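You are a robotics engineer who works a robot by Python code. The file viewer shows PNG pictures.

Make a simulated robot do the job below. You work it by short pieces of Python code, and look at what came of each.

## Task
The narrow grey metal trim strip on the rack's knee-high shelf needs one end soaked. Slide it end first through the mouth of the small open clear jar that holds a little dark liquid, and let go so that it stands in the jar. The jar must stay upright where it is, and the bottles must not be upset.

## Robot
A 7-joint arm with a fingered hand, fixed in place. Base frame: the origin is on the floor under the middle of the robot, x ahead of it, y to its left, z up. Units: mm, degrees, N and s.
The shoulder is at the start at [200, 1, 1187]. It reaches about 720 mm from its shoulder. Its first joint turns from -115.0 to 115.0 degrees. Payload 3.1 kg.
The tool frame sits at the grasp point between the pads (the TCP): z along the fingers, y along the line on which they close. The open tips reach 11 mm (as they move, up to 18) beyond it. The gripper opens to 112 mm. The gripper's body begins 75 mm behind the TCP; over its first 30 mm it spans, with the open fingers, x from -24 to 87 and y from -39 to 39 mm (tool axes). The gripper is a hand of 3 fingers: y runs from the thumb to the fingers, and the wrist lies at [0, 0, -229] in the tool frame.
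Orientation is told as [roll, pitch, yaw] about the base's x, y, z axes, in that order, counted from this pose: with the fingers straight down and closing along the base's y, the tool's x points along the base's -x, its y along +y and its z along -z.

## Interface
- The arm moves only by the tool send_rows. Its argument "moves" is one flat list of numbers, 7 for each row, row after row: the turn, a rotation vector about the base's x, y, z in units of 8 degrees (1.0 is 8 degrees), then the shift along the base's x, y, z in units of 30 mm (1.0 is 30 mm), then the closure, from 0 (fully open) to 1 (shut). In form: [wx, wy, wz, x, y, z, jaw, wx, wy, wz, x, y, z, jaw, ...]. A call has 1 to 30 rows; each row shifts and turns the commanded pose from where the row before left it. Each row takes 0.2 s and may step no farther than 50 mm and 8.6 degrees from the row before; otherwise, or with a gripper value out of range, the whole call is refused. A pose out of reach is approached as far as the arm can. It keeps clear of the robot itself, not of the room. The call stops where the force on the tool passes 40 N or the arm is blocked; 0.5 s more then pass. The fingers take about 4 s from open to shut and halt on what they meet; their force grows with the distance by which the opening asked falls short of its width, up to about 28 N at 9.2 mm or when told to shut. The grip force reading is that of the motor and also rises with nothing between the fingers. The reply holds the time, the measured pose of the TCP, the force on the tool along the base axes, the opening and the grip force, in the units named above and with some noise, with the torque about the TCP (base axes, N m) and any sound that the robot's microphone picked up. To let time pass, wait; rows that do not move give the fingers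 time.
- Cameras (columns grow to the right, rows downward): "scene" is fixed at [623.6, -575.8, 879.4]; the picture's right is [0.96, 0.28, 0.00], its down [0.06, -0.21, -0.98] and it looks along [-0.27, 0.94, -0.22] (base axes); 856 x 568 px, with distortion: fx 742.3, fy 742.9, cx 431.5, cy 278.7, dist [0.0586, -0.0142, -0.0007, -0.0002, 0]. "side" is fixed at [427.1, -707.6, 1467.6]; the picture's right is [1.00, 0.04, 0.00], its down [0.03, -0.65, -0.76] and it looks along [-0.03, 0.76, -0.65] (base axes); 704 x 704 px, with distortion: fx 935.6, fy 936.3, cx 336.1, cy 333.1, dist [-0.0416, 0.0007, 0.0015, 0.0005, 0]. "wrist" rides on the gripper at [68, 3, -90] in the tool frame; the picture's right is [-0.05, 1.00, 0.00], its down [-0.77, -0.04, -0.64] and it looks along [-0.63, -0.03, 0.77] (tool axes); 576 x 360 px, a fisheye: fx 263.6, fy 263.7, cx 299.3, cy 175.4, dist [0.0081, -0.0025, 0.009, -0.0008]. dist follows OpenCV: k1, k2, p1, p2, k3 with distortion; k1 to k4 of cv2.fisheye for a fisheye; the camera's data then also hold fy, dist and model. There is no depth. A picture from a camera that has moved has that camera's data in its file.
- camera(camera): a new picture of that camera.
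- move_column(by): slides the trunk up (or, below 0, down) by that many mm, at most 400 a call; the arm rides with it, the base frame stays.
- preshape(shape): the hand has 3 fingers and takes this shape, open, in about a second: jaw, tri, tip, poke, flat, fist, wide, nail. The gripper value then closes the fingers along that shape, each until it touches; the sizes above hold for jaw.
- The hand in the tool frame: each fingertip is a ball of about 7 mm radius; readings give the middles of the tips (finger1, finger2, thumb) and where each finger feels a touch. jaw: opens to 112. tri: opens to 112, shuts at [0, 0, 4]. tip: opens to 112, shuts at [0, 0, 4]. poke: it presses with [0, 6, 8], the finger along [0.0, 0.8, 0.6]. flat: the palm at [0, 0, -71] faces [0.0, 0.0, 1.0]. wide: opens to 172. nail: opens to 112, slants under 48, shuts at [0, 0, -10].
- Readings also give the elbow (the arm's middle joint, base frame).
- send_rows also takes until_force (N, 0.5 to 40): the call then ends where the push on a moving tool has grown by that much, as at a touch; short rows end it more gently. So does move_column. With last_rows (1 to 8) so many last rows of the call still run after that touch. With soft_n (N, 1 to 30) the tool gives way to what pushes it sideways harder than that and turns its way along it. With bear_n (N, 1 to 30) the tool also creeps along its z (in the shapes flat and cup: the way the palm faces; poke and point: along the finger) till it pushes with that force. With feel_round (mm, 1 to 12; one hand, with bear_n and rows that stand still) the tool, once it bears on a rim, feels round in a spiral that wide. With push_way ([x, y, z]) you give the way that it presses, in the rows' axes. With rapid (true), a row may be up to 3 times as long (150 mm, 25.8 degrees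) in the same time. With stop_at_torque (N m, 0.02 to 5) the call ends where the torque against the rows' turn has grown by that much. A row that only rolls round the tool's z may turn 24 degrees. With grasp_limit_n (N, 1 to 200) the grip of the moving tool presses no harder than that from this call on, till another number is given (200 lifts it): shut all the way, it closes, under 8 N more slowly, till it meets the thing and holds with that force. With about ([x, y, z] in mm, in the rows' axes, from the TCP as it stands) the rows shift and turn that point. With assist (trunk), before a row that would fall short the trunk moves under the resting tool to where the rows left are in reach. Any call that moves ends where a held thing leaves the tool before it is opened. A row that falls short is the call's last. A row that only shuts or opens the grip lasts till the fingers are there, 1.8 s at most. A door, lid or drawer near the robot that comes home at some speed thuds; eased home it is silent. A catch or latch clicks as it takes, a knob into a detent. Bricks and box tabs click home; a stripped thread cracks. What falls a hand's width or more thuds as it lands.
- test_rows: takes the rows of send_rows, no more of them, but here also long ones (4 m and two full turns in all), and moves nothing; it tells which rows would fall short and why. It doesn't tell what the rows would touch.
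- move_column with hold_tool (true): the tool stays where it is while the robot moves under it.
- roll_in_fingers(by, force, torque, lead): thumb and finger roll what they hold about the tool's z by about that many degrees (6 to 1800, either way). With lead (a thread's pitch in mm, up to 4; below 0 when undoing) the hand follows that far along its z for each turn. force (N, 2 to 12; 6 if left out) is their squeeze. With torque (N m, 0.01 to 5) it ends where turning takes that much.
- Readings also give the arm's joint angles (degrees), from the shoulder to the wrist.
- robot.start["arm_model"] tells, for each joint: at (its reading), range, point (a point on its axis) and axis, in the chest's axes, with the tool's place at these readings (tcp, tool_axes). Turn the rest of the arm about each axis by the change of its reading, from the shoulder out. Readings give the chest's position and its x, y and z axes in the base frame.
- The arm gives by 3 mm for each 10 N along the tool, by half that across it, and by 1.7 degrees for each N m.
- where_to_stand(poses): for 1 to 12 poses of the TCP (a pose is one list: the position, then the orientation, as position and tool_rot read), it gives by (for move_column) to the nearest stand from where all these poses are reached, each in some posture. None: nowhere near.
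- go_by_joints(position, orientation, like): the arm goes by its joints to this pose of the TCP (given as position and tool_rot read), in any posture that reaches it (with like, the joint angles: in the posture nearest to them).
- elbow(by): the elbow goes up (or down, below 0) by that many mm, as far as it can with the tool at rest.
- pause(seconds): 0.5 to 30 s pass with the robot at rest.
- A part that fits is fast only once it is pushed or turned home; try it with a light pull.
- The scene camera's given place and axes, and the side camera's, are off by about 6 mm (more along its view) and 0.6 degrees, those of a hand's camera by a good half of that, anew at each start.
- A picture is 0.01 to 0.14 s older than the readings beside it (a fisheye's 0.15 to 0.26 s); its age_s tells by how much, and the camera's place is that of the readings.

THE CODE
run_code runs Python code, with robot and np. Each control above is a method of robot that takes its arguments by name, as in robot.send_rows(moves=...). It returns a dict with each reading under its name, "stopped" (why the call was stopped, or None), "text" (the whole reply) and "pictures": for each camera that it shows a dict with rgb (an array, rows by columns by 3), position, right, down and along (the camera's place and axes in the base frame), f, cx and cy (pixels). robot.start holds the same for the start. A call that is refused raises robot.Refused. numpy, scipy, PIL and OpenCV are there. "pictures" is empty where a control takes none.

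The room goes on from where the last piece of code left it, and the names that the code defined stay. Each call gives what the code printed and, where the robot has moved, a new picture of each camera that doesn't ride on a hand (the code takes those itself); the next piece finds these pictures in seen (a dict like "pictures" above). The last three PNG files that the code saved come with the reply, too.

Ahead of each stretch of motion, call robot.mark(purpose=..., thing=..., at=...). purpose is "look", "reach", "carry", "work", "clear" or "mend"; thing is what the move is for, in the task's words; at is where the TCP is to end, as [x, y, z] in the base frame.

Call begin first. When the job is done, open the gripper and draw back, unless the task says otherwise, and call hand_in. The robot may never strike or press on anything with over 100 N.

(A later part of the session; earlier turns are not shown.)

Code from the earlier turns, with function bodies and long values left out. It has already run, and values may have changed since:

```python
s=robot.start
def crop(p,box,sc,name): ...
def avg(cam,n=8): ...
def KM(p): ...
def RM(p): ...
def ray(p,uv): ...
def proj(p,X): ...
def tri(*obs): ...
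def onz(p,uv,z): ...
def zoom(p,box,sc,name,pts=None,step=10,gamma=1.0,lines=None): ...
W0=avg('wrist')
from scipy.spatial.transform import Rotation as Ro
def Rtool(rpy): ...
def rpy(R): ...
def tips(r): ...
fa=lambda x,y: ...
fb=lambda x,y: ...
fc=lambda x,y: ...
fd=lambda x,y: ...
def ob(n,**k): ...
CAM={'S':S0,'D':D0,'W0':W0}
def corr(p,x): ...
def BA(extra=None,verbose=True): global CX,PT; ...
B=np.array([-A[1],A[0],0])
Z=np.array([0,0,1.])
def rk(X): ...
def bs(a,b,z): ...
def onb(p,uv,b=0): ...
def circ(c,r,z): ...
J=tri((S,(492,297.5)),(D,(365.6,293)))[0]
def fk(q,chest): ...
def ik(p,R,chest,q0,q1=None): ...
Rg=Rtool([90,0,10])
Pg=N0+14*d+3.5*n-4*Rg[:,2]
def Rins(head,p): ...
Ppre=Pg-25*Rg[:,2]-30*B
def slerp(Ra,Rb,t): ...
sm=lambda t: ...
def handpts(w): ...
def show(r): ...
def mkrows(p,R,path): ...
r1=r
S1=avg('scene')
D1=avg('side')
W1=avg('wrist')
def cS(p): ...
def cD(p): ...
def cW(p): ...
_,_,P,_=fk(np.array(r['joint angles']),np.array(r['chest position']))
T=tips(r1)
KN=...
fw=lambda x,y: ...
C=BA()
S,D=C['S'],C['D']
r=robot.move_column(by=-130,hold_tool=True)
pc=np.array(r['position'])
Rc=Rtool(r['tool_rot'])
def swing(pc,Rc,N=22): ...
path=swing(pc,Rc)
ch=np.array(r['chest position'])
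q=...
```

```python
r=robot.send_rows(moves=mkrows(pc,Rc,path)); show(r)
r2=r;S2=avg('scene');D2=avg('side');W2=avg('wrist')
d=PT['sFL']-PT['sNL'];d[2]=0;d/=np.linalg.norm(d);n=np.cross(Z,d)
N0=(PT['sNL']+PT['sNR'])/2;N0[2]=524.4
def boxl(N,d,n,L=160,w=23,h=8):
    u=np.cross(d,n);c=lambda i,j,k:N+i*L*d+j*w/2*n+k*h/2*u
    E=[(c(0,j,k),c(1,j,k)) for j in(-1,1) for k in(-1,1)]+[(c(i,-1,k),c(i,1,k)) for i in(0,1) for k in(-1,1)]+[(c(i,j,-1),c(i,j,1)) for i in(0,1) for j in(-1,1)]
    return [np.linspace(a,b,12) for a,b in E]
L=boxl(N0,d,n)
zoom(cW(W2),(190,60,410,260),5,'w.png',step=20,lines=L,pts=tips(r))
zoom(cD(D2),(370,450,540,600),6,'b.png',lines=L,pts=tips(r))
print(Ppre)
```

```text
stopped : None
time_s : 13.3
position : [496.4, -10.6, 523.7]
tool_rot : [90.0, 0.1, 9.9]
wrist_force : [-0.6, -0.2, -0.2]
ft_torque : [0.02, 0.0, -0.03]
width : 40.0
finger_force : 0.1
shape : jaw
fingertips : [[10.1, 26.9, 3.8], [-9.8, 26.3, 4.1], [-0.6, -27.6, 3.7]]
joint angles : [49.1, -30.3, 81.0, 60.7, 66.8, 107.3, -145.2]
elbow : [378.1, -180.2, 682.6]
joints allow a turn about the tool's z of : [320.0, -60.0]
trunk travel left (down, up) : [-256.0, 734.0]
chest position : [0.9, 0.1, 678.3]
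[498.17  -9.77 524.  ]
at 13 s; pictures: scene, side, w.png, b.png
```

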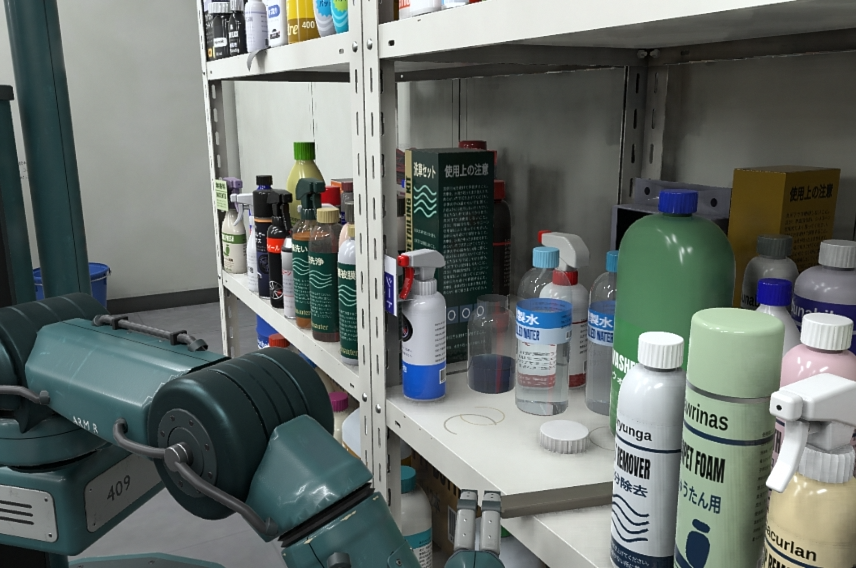

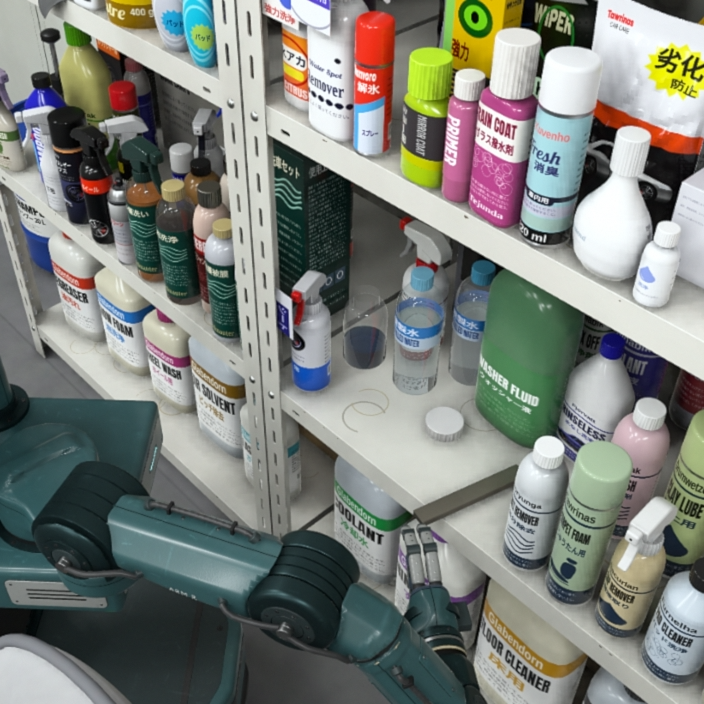

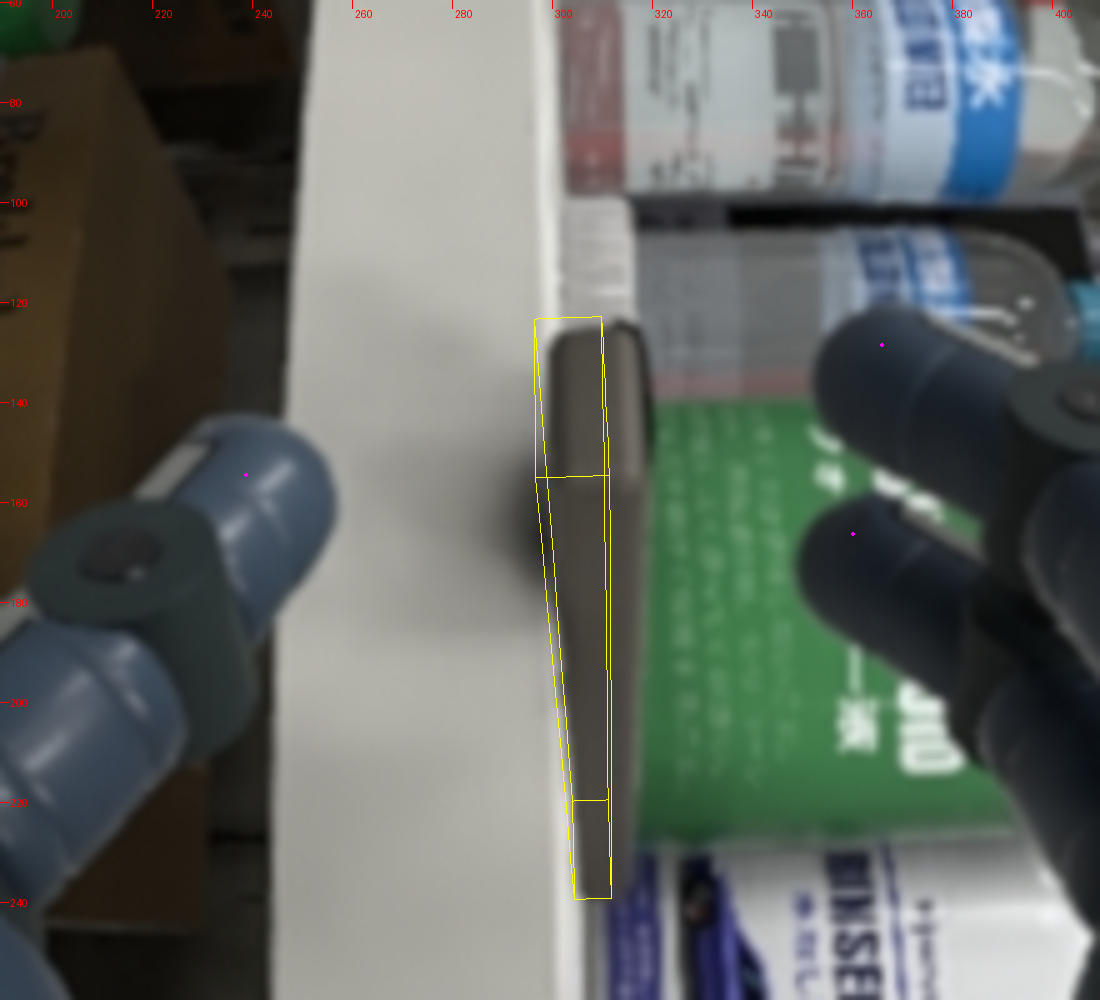

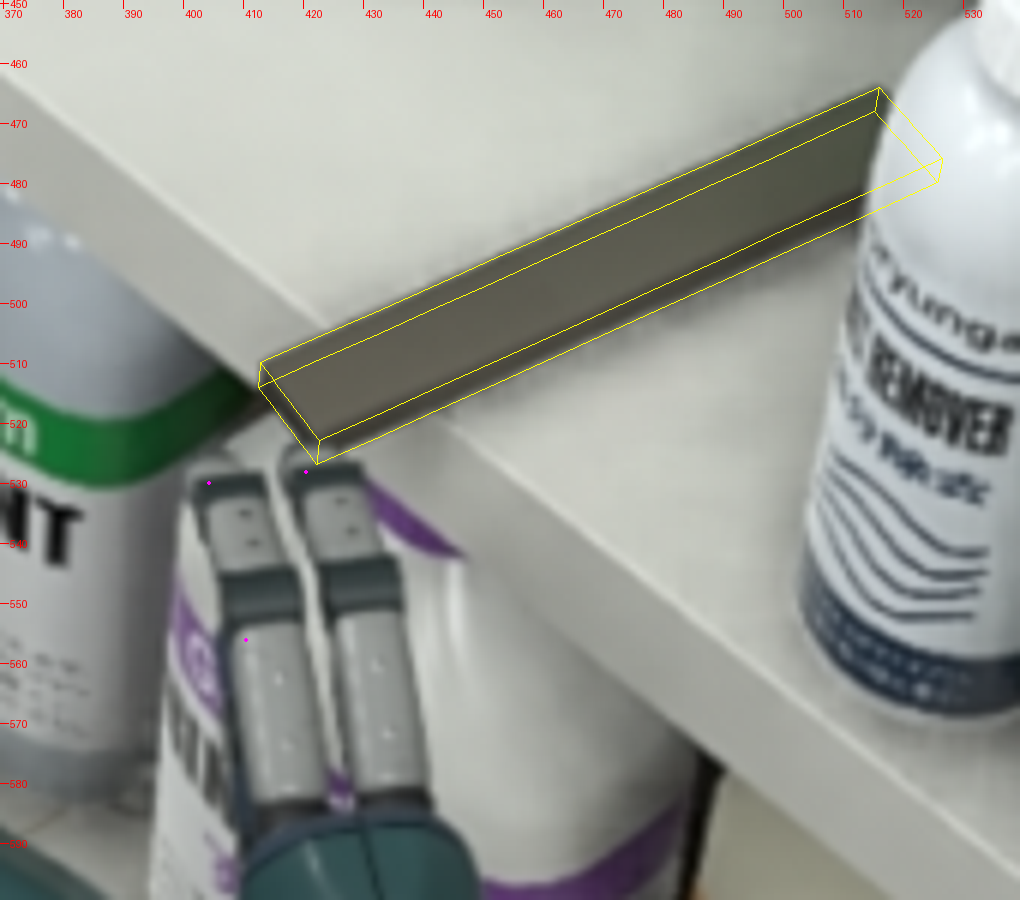

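```python
zoom(cW(W2),(0,0,576,360),2.2,'w.png',step=50,lines=L+[circ(J,19.5,640.8)],pts=np.r_[tips(r),[PT[k] for k in('lid','blue1','white','pink')]])
zoom(cS(S2),(440,475,540,560),11,'a.png',lines=L,pts=tips(r))
zoom(cW(W2),(270,105,350,255),8,'c.png',gamma=.7)
print(proj(cS(S2),tips(r)),proj(cD(D2),tips(r)))
print(W2['position'],np.array(r['position'])+Rtool(r['tool_rot'])@[68,3,-90], Rtool(r['tool_rot']).T@(W2['position']-r['position']), Rtool(s['tool_rot']).T@(W0['position']-s['position']),Rtool(r1['tool_rot']).T@(W1['position']-r1['position']))
```

```text
[[467.95 499.11]
 [491.16 500.92]
 [479.75 557.19]] [[404.36 529.95]
 [420.49 528.22]
 [410.58 556.18]]
[ 446.9 -112.4  526.9] [ 444.89 -110.95  526.82] [ 66.27   3.08 -91.77] [ 66.86   2.04 -88.99] [ 69.21   2.35 -88.76]
at 13 s; pictures: w.png, a.png, c.png
```

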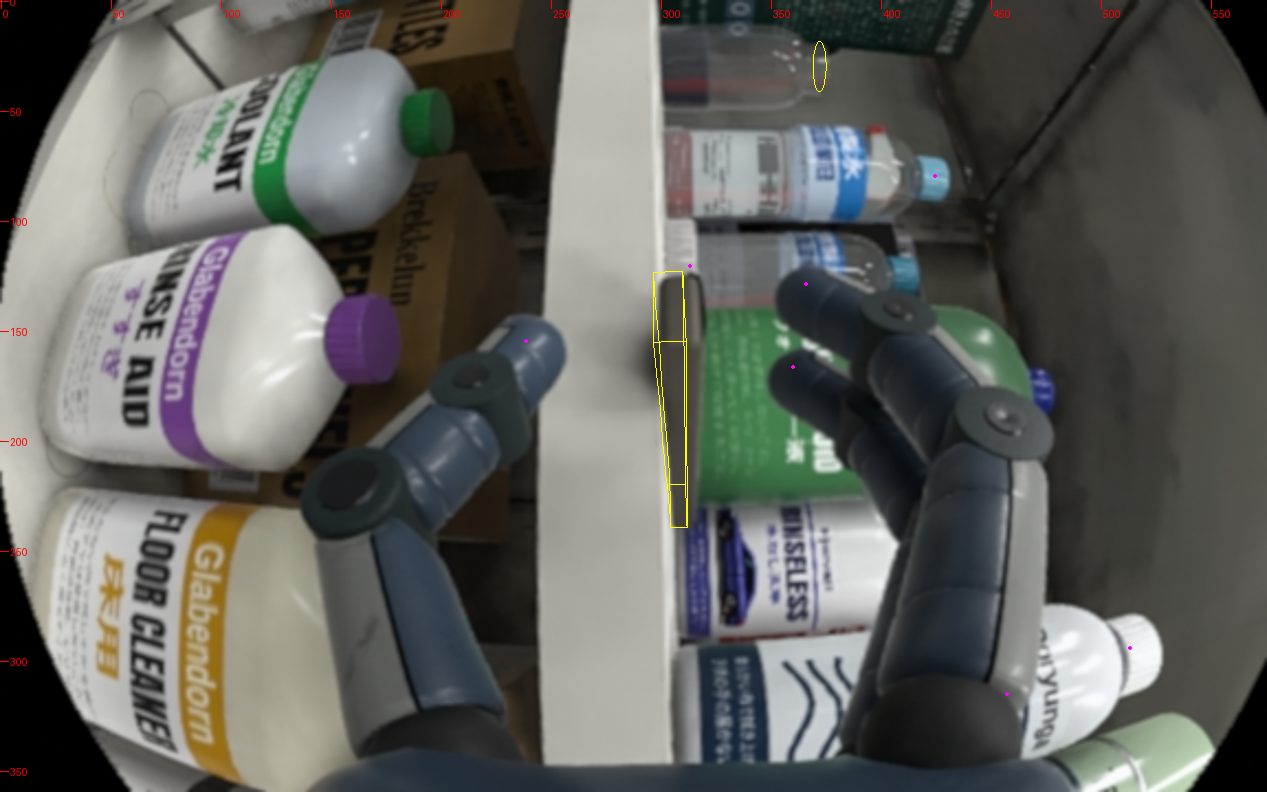

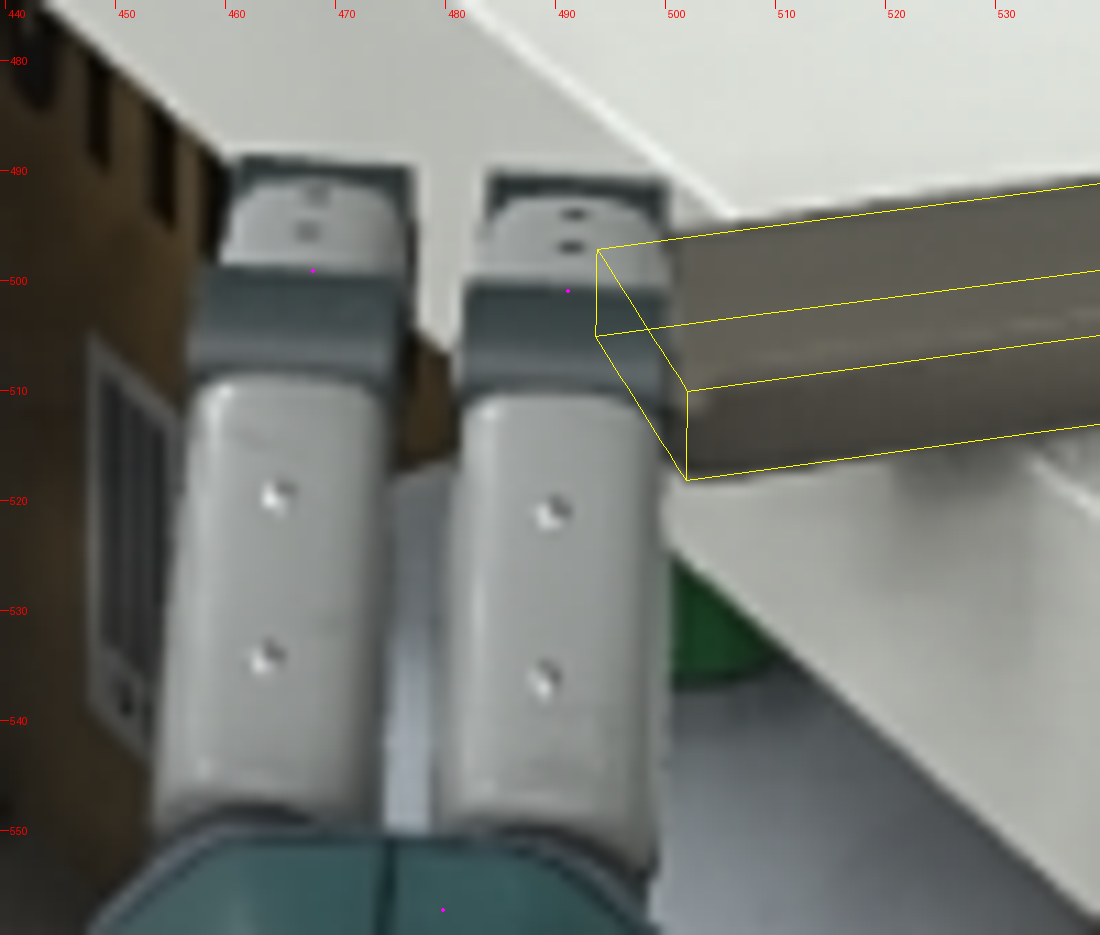

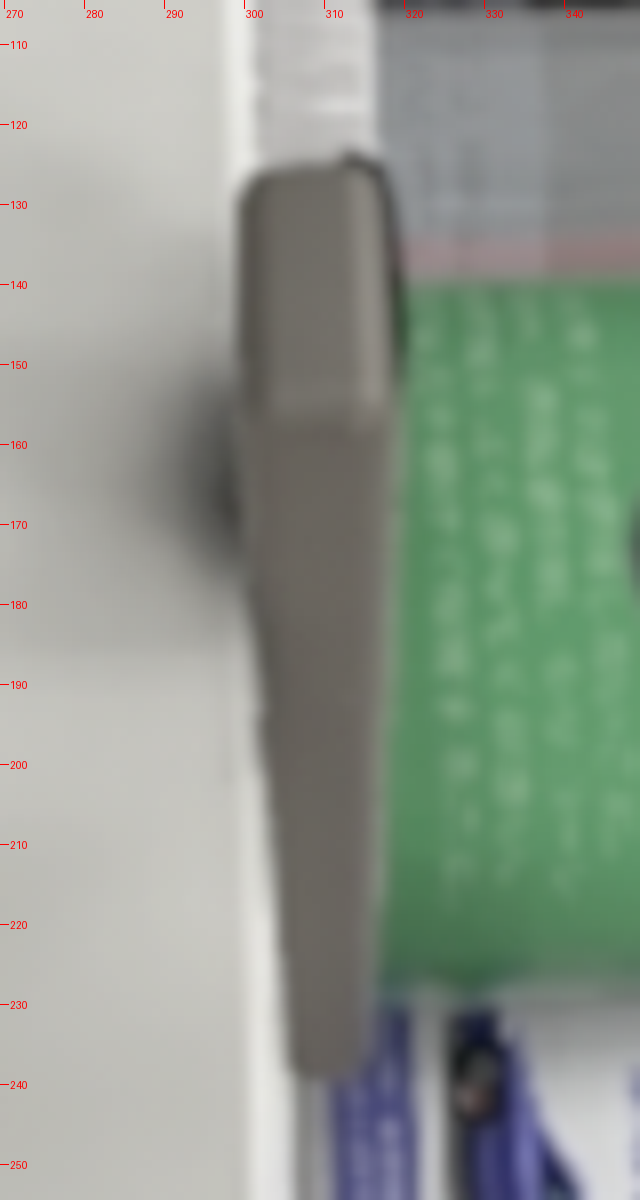

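```python
print([robot.camera(camera='wrist')['pictures']['wrist']['position'] for _ in range(3)])
RC=np.mean([RM(W)@Rtool(rr['tool_rot']) for W,rr in((W0,s),(W1,r1),(W2,r2))],0);u_,_,v_=np.linalg.svd(RC);RC=u_@v_;print(RC)
def tcpW(W):
    R=RM(W).T@RC; return W['position']-R@np.array([68,2.7,-90]),R
def tipsW(W,r):
    p,R=tcpW(W); return p+np.array(r['fingertips'])@R.T
for W,rr in((W0,s),(W1,r1),(W2,r2)): print(tcpW(W)[0],rpy(tcpW(W)[1]),rr['position'],rr['tool_rot'])
T=tipsW(W0,s)
KN=[('S',T[2],(270,62),1.),('S',T[0],(314.7,69.8),1.),('S',T[1],(330,69.8),1.),('D',T[1],(215.8,143.5),1.),('D',T[2],(191.5,202.5),1.5),
    ('W0',T[0],(444,135.5),2.5),('W0',T[1],(433.5,171),2.5),('W0',T[2],(168,162.5),2.5)]
T=tipsW(W1,r1)
KN+=[('S',T[0],(327,391.1),.8),('S',T[1],(340.9,393),.8),('S',T[2],(288.3,431.8),1.),('D',T[1],(239,390.3),1.),('D',T[2],(221,455.3),1.2)]
T=tipsW(W2,r2)
KN+=[('S',T[0],(469,499.1),np.array([1,50])),('S',T[1],(492.3,501),np.array([1,50])),('D',T[0],(406.3,530),np.array([1,50])),('D',T[1],(422.3,528.2),np.array([1,50])),
 ('W2',T[0],(367.7,136),1.5),('W2',T[1],(363,172.3),1.5),('W2',T[2],(240,158.5),1.5)]
CAM['W2']=W2
ob('lid',W2=(316,120.5));ob('blue1',W2=(426.5,80.3));ob('white',W2=(516,296.5))
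ob('sNL',W2=(315,125));ob('sNR',W2=(315.5,156.5))
C=BA();S,D=C['S'],C['D']
for k in['sNL','sNR','sFL','ringend','L0','L7']: print(k,PT[k])
J=tri((S,(492,297.5)),(D,(365.6,293)))[0];print('mouth',J)
d=PT['sFL']-PT['sNL'];d[2]=0;print(np.linalg.norm(d));d/=np.linalg.norm(d);n=np.cross(Z,d)
N0=(PT['sNL']+PT['sNR'])/2;N0[2]-=3.5
L=boxl(N0,d,n,h=10,w=24)
zs=N0[2]-5
Eg=[onz(S,uv,zs-1) for uv in[(480,473.3),(505,493.3),(534,516.5),(562,539)]]+[onz(D,uv,zs-1) for uv in[(400,485),(424,503.7),(469,539)]]
print(N0,rk(N0),rk(np.array(Eg))[:,1])
zoom(C['W2'],(190,60,410,260),5,'w.png',step=20,lines=L+[np.array([bs(a,0,z) for a in range(150,450,10)]) for z in(zs,zs-39)],pts=T)
```

```text
[array([ 446.9, -112.4,  526.9]), array([ 446.9, -112.4,  526.9]), array([ 446.9, -112.4,  526.9])]
[[-0.05  1.   -0.  ]
 [-0.77 -0.04 -0.64]
 [-0.64 -0.03  0.77]]
[245.54 190.86 925.68] [-0.03  0.1   0.09] [244.4, 191.3, 926.7] [-0.1, 0.1, 0.0]
[244.45 189.38 526.44] [-0.12  0.22 -0.02] [245.7, 189.8, 527.7] [-0.1, 0.2, 0.0]
[498.45 -12.07 523.93] [89.95  0.17  9.88] [496.4, -10.6, 523.7] [90.0, 0.1, 9.9]
S rms 0.2 {}
D rms 0.21 {}
W0 rms 0.27 {}
W1 rms 0.15 {}
W2 rms 0.26 {}
known S [0.   1.15]
known S [-0.51 -0.45]
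known S [ 0.54 -0.06]
known D [1.19 0.34]
known D [ 0.04 -1.57]
known W0 [-0.03 -1.27]
known W0 [-2.47 -0.53]
known W0 [ 2.4  -0.27]
known S [-0.85  0.28]
known S [0.05 0.79]
known S [-0.14 -0.01]
known D [-0.07  0.63]
known D [-0.65 -0.48]
known S [0.65 0.85]
known S [0.64 0.82]
known D [-0.45  0.  ]
known D [-0.29  0.09]
known W2 [ 1.93 -1.34]
known W2 [ 0.26 -0.03]
known W2 [1.08 1.64]
[[ 0.39  0.41 -0.21 -0.26 -1.79  0.89]
 [ 0.08 -0.22 -0.15  0.88  2.7   3.17]
 [-0.14  0.15  0.32 -1.55  1.11  4.28]]
sNL [499.05  37.08 529.9 ]
sNR [510.79  18.37 529.44]
sFL [636.36 117.82 530.04]
ringend [464.22 215.98 520.2 ]
L0 [268.13 299.   910.53]
L7 [268.35 298.49 559.45]
mouth [433.86 332.64 640.35]
159.28560800194765
[504.92  27.72 526.17] [292.31 -26.42 526.17] [-0.74 -0.97 -1.17 -1.41 -0.48 -0.35 -0.4 ]
at 13 s; pictures: w.png
```

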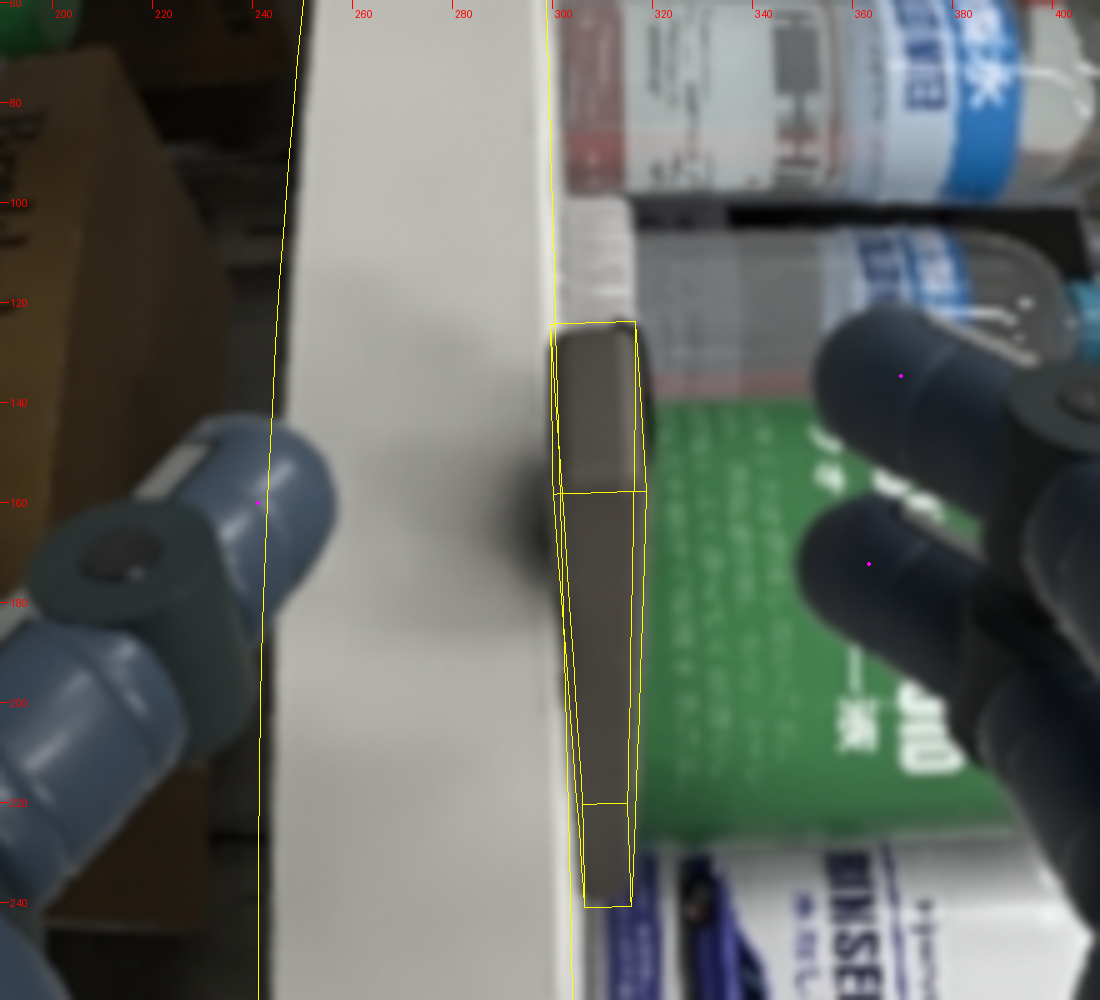

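```python
pc,Rc=tcpW(W2)
Pg=N0+15.5*d+0.5*n-4*Rg[:,2]; Pg[2]=526.4; print(Pg)
robot.mark(purpose='reach',thing='grey metal trim strip',at=[float(x) for x in Pg.round()])
path=[(pc+(Pg-pc)*sm(t),slerp(Rc,Rg,t),.64+.12*t) for t in np.linspace(0,1,9)[1:]]
r=robot.send_rows(moves=mkrows(pc,Rc,path),until_force=5); show(r)
r3=r;S3=avg('scene');D3=avg('side');W3=avg('wrist');print(tcpW(W3)[0])
T=tipsW(W3,r)
zoom(cW(W3),(210,80,410,270),5,'w.png',step=20,lines=L,pts=T)
zoom(cD(D3),(390,460,480,550),10,'b.png',lines=L,pts=T)
zoom(cS(S3),(470,465,570,560),9,'a.png',lines=L,pts=T)
```

```text
[518.73  32.07 526.4 ]
stopped : None
time_s : 16.5
position : [517.8, 34.1, 525.5]
tool_rot : [90.0, -0.3, 9.9]
wrist_force : [-0.7, -0.4, -0.8]
ft_torque : [0.01, 0.0, -0.04]
width : 26.0
finger_force : 0.2
shape : jaw
fingertips : [[9.9, 20.1, 5.2], [-10.3, 20.5, 4.8], [0.2, -21.1, 3.9]]
joint angles : [44.4, -31.1, 81.0, 60.1, 71.6, 104.4, -143.7]
elbow : [390.1, -150.9, 680.8]
joints allow a turn about the tool's z of : [320.0, -60.0]
trunk travel left (down, up) : [-256.0, 734.0]
chest position : [1.0, 0.3, 678.3]
[517.48  34.03 525.47]
at 16 s; pictures: scene, side, w.png, b.png, a.png
```

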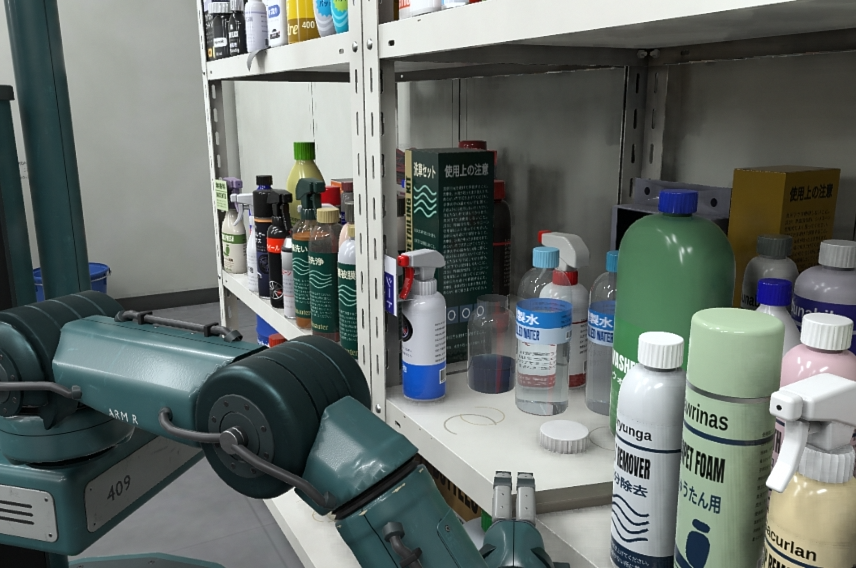

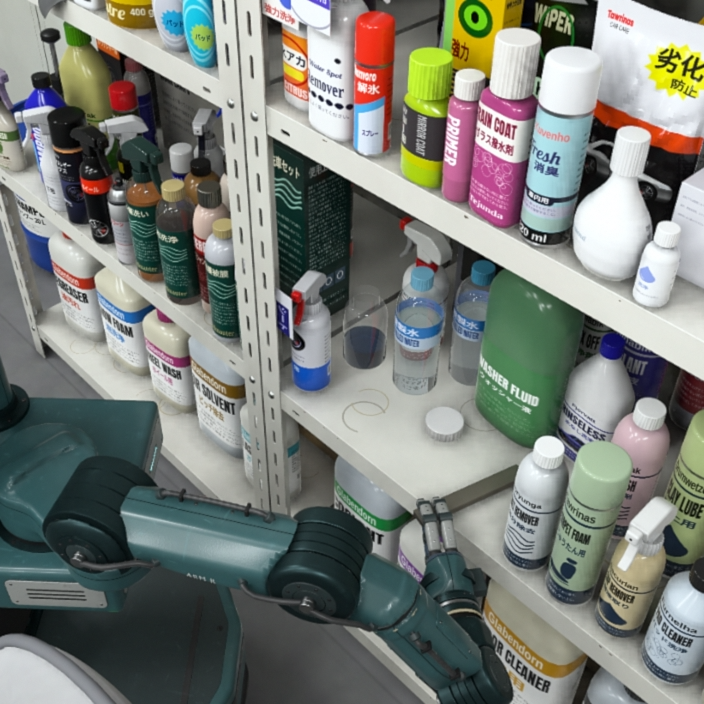

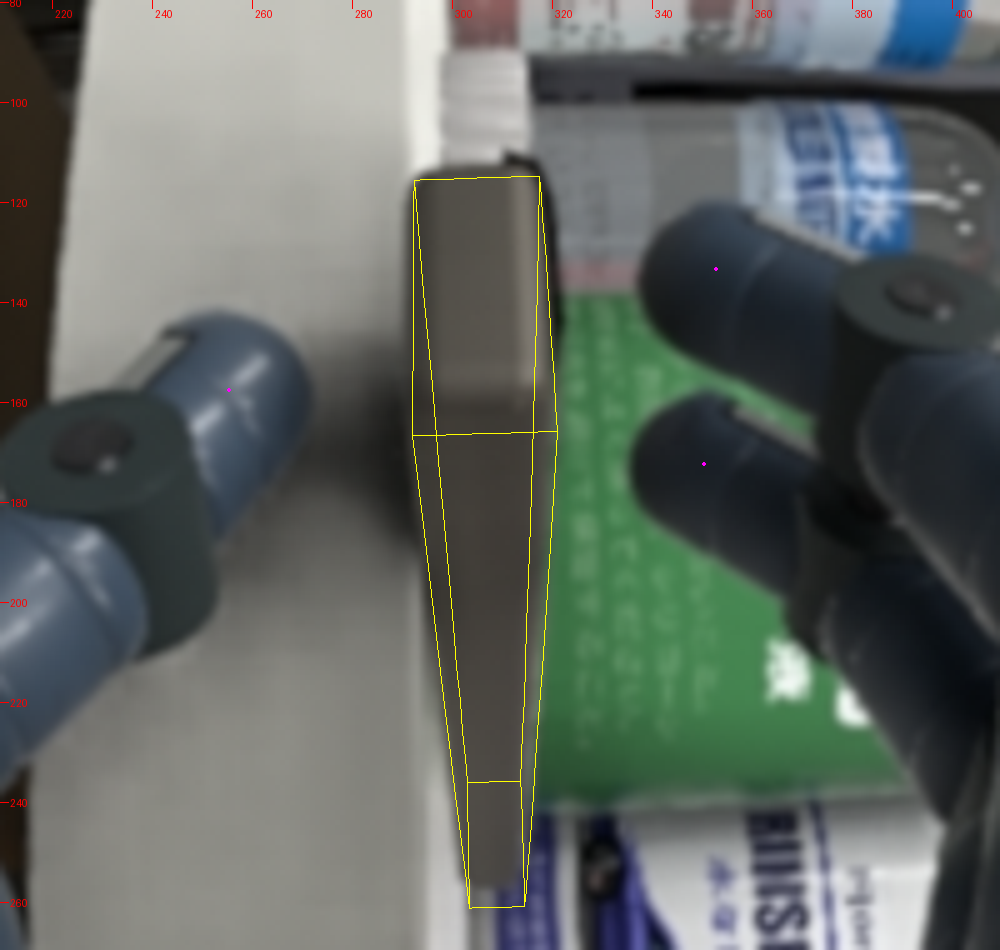

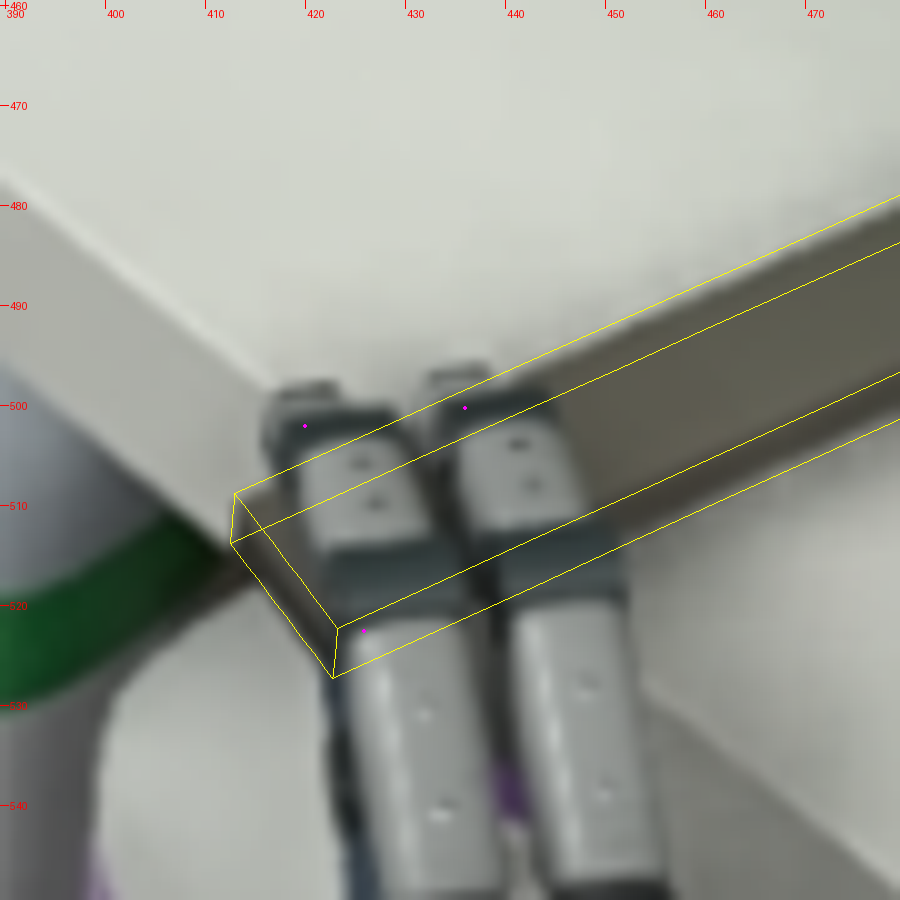

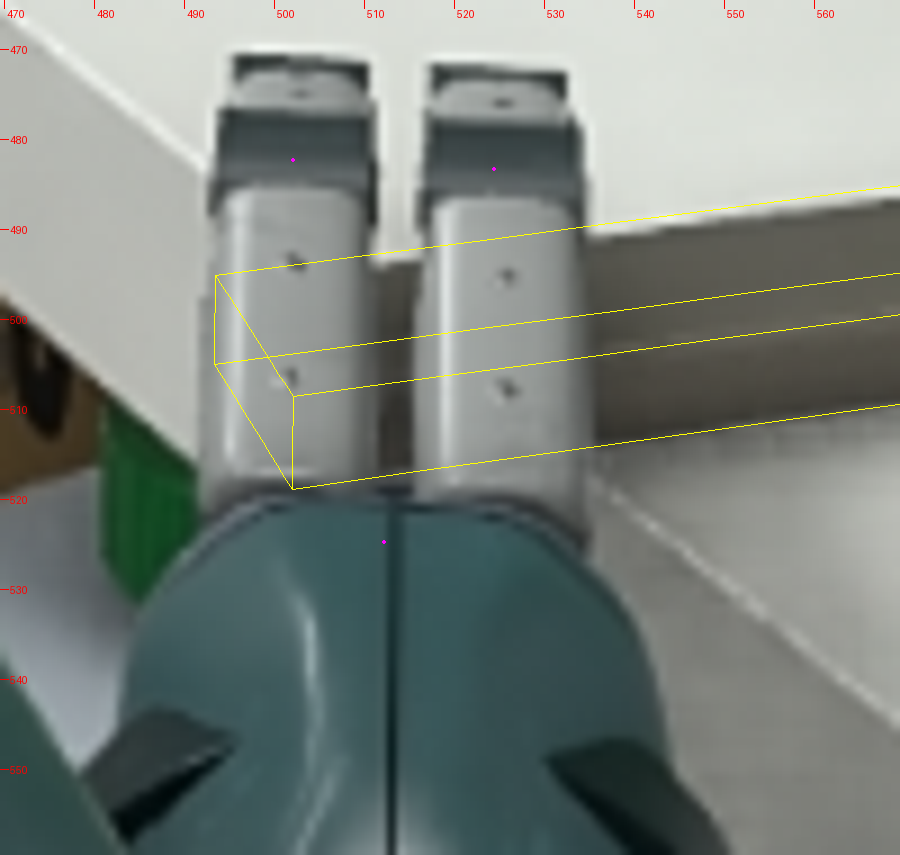

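```python
r=robot.send_rows(moves=[0,0,0,0,0,1/30,.86, 0,0,0,0,0,0,1, 0,0,0,0,0,0,1, 0,0,0,0,0,0,1]); show(r)
r4=r;S4=avg('scene');D4=avg('side');W4=avg('wrist');print(tcpW(W4)[0])
T=tipsW(W4,r)
zoom(cW(W4),(210,80,410,270),5,'w.png',step=20,lines=L,pts=T)
zoom(cD(D4),(390,450,540,550),7,'b.png',lines=L,pts=T)
```

```text
stopped : None
time_s : 18.1
position : [517.5, 33.9, 527.0]
tool_rot : [90.0, -0.4, 9.9]
wrist_force : [0.5, 0.4, 0.3]
mean force : [0.21, 0.06, 0.25]
ft_torque : [0.02, 0.01, 0.03]
width : 6.8
finger_force : 27.8
shape : jaw
fingertips : [[9.5, 10.2, 3.7], [-9.7, 9.9, 4.0], [-0.1, -10.1, 4.0]]
touch : [[9.9, 5.9, 4.3], [-10.2, 6.9, 3.9], [0.0, -6.3, 3.3]]
joint angles : [44.5, -31.2, 80.7, 60.4, 71.6, 104.4, -143.8]
elbow : [392.1, -154.3, 682.8]
joints allow a turn about the tool's z of : [320.0, -60.0]
trunk travel left (down, up) : [-256.0, 734.0]
chest position : [1.1, 0.3, 678.3]
[518.06  33.94 526.67]
at 18 s; pictures: scene, side, w.png, b.png
```

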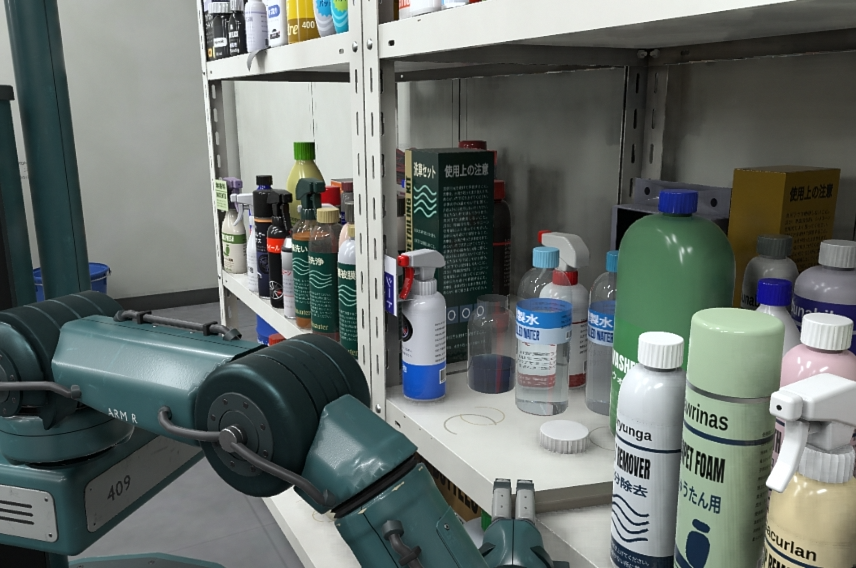

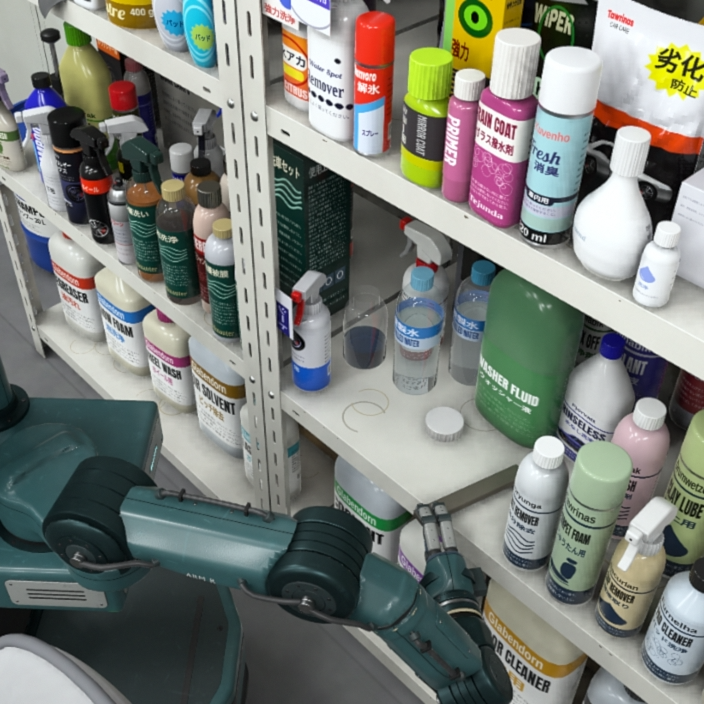

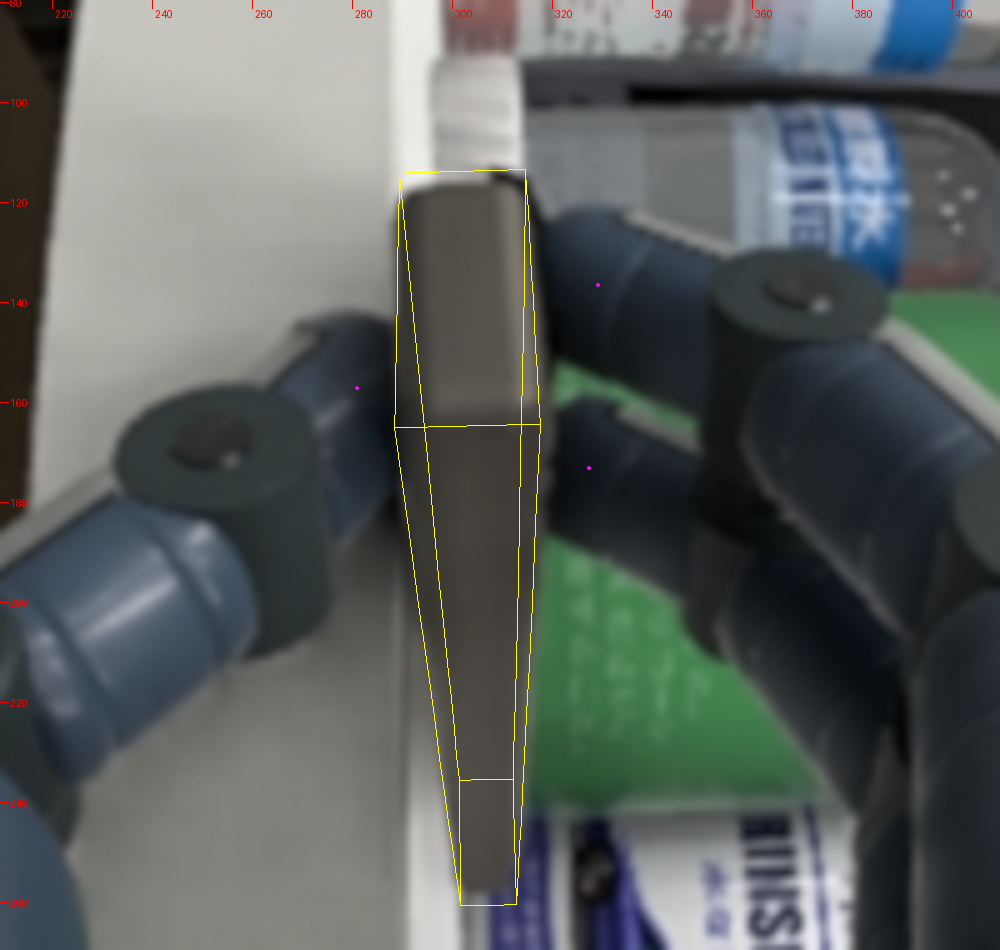

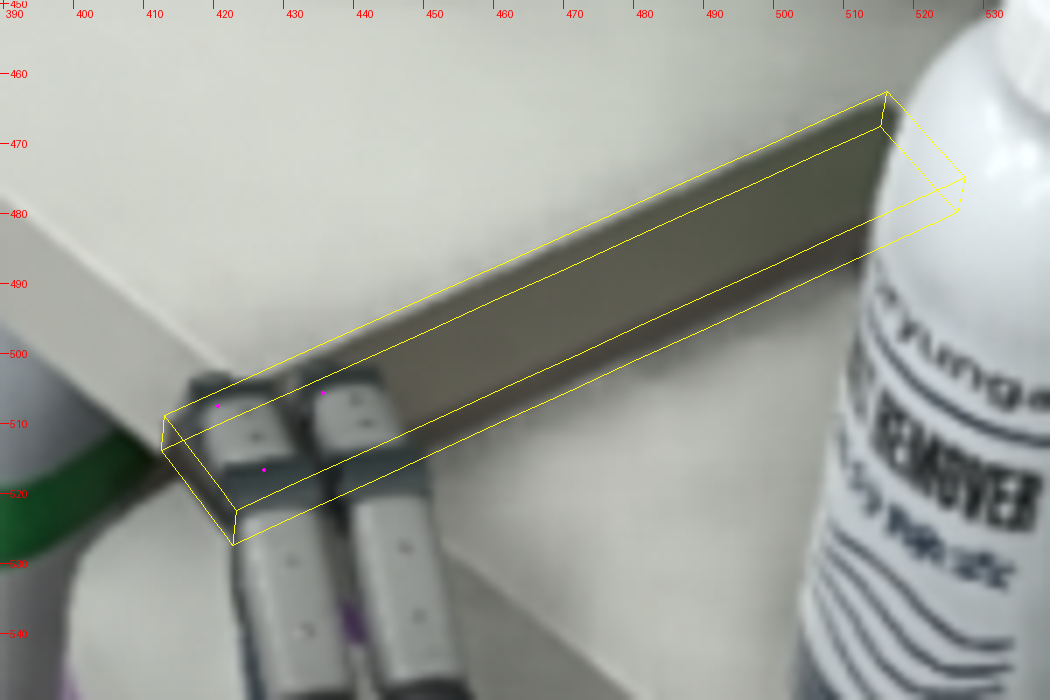

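```python
zoom(cW(W4),(120,80,500,360),3.2,'w.png',step=20)
wb=PT['blue1'];print(wb)
prof=[(523,31.5),(650,32),(670,31),(680,28),(688,23),(694,16),(716,16)]
LL=[circ(wb,rr,z) for z,rr in prof]
zoom(S,(385,235,585,345),6.3,'a.png',lines=LL,gamma=.8)
zoom(D,(275,250,465,350),6.6,'b.png',lines=LL,gamma=.8)
```

```text
[507.33 281.81 716.16]
at 18 s; pictures: w.png, a.png, b.png
```

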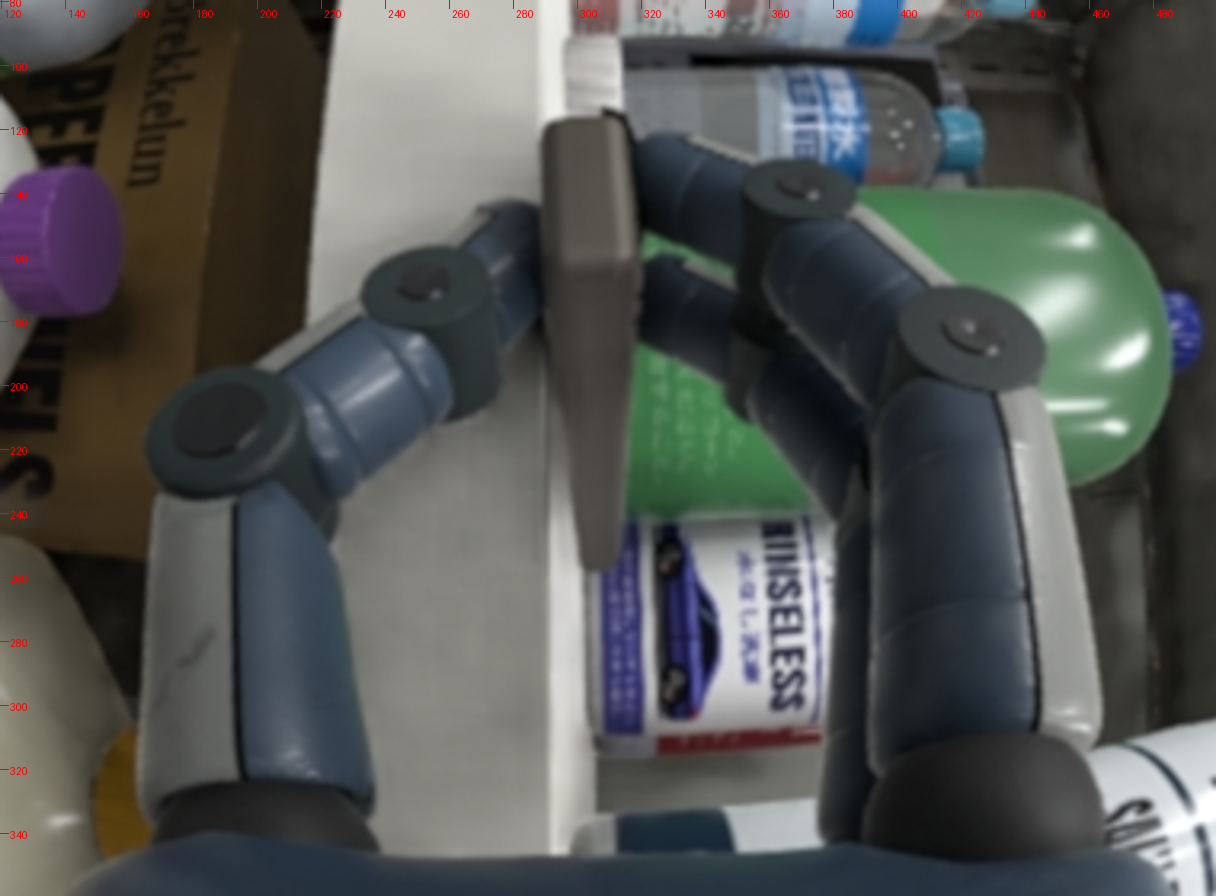

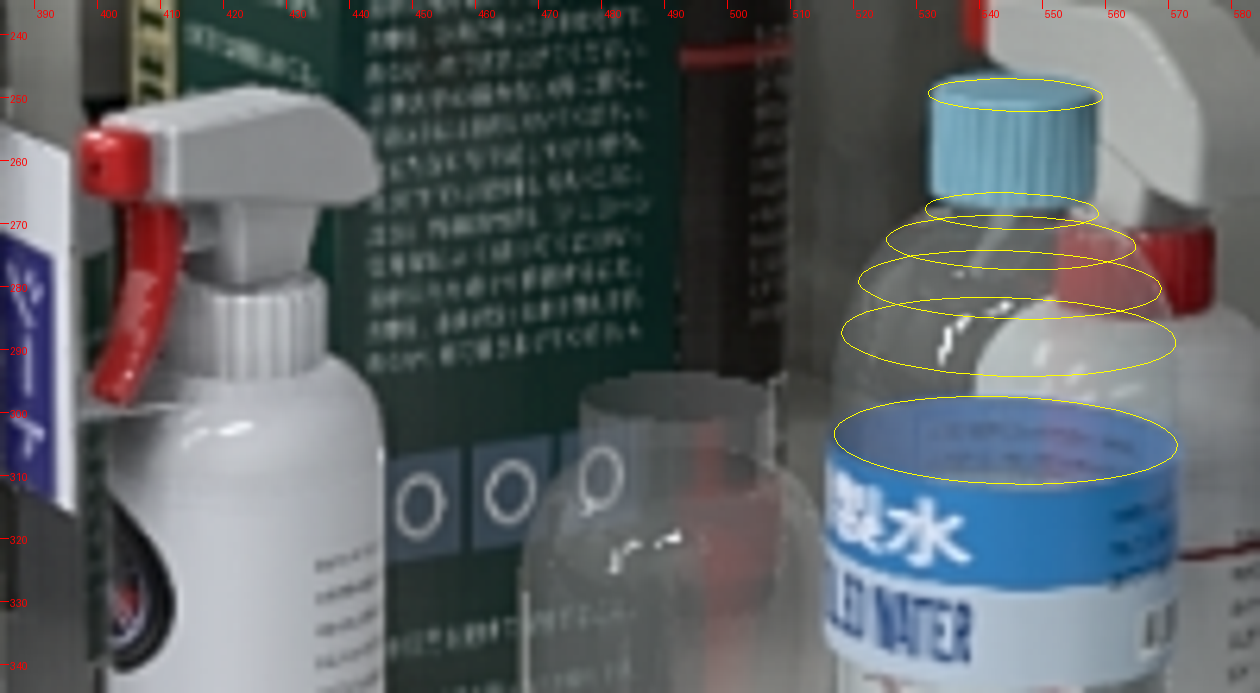

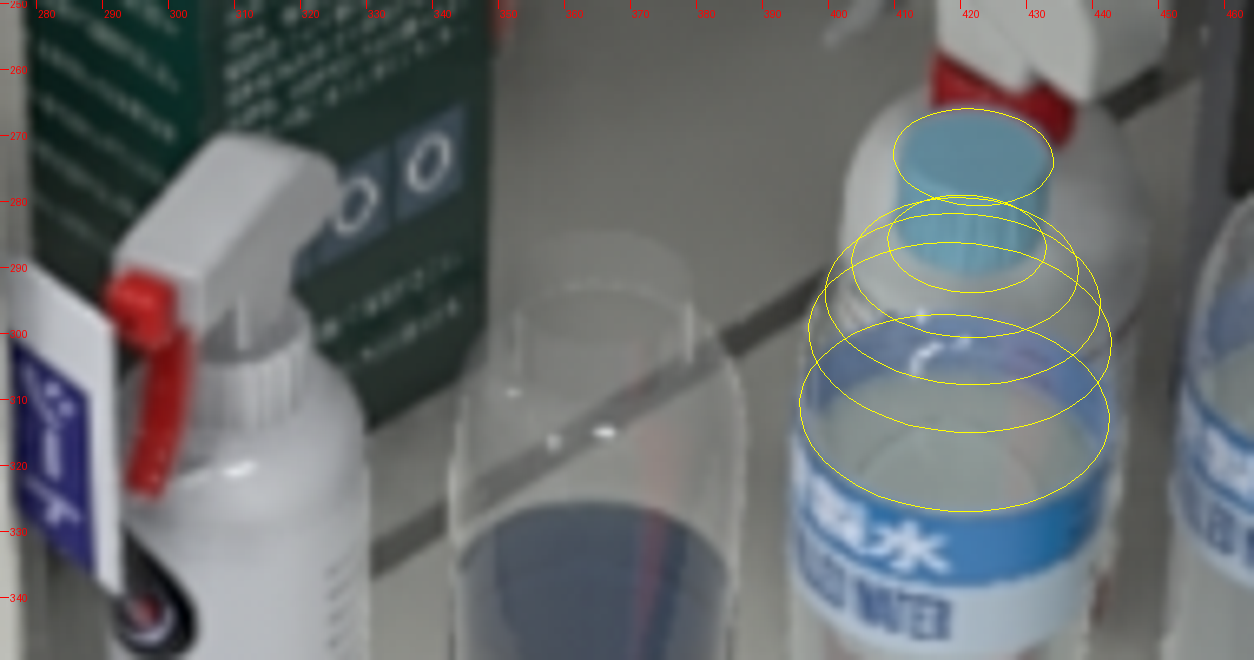

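```python
def toolpt(W,uv,x):
    p,R=tcpW(W);o,dd=ray(cW(W),uv);o=R.T@(o-p);dd=R.T@dd;return o+dd*(x-o[0])/dd[0]
g=lambda x,y:(120+x/3.2-.5,80+y/3.2-.5)
print('closed f',toolpt(W4,g(800,188),17),toolpt(W4,g(972,338),18),toolpt(W4,g(1046,350),18),toolpt(W4,g(1100,720),12))
print('closed t',toolpt(W4,g(424,286),8),toolpt(W4,g(224,430),9),toolpt(W4,g(146,445),9),toolpt(W4,g(138,790),2))
g2=lambda x,y:(x/2.2-.5,y/2.2-.5)
print('40 f',toolpt(W2,g2(899,310),17),toolpt(W2,g2(1004,423),18),toolpt(W2,g2(1053,435),18))
print('40 t',toolpt(W2,g2(472,378),8),toolpt(W2,g2(352,493),9),toolpt(W2,g2(302,505),9))
ga=lambda x,y:(385+x/6.3-.5,235+y/6.3-.5); gb=lambda x,y:(275+x/6.6-.5,250+y/6.6-.5)
print('head corners',tri((S,ga(178,112)),(D,gb(200,272))),tri((S,ga(298,91)),(D,gb(292,152))),tri((S,ga(381,185)),(D,gb(337,205))),tri((S,ga(108,114)),(D,gb(116,252))))
print('collar',tri((S,ga(255,285)),(D,gb(243,325))))
print('spray base',onz(S,(423.7,392),524),onz(D,(311.3,378),524))
print('red spray collar',tri((S,ga(1137,228)),(D,gb(1002,62))),'nozzle',tri((S,(541.5,236.5)),(D,(404,224))))
```

```text
closed f [ 17.    23.   -10.42] [ 18.    33.09 -36.71] [ 18.    39.81 -38.72] [ 12.    34.68 -69.93]
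closed t [  8.   -18.7  -14.09] [  9.   -35.3  -36.69] [  9.   -43.34 -38.85] [  2.   -36.84 -70.4 ]
40 f [ 17.    37.02 -12.01] [ 18.    42.41 -40.11] [ 18.    48.95 -42.88]
40 t [  8.   -32.99 -14.7 ] [  9.   -44.6  -40.98] [  9.   -52.37 -43.65]
head corners (array([355.19, 245.12, 711.75]), [0.7, 0.7]) (array([369.21, 284.97, 710.02]), [1.7, 1.7]) (array([379.83, 298.2 , 688.19]), [0.9, 0.9]) (array([337.89, 254.97, 708.6 ]), [0.8, 0.8])
collar (array([360.54, 278.29, 671.51]), [0.0, 0.0])
spray base [357.83 278.06 524.  ] [358.02 278.05 524.  ]
red spray collar (array([519.95, 375.5 , 671.18]), [0.5, 0.5]) nozzle (array([485.61, 404.06, 710.16]), [0.9, 0.9])
at 18 s; pictures: none, as the robot has not moved
```

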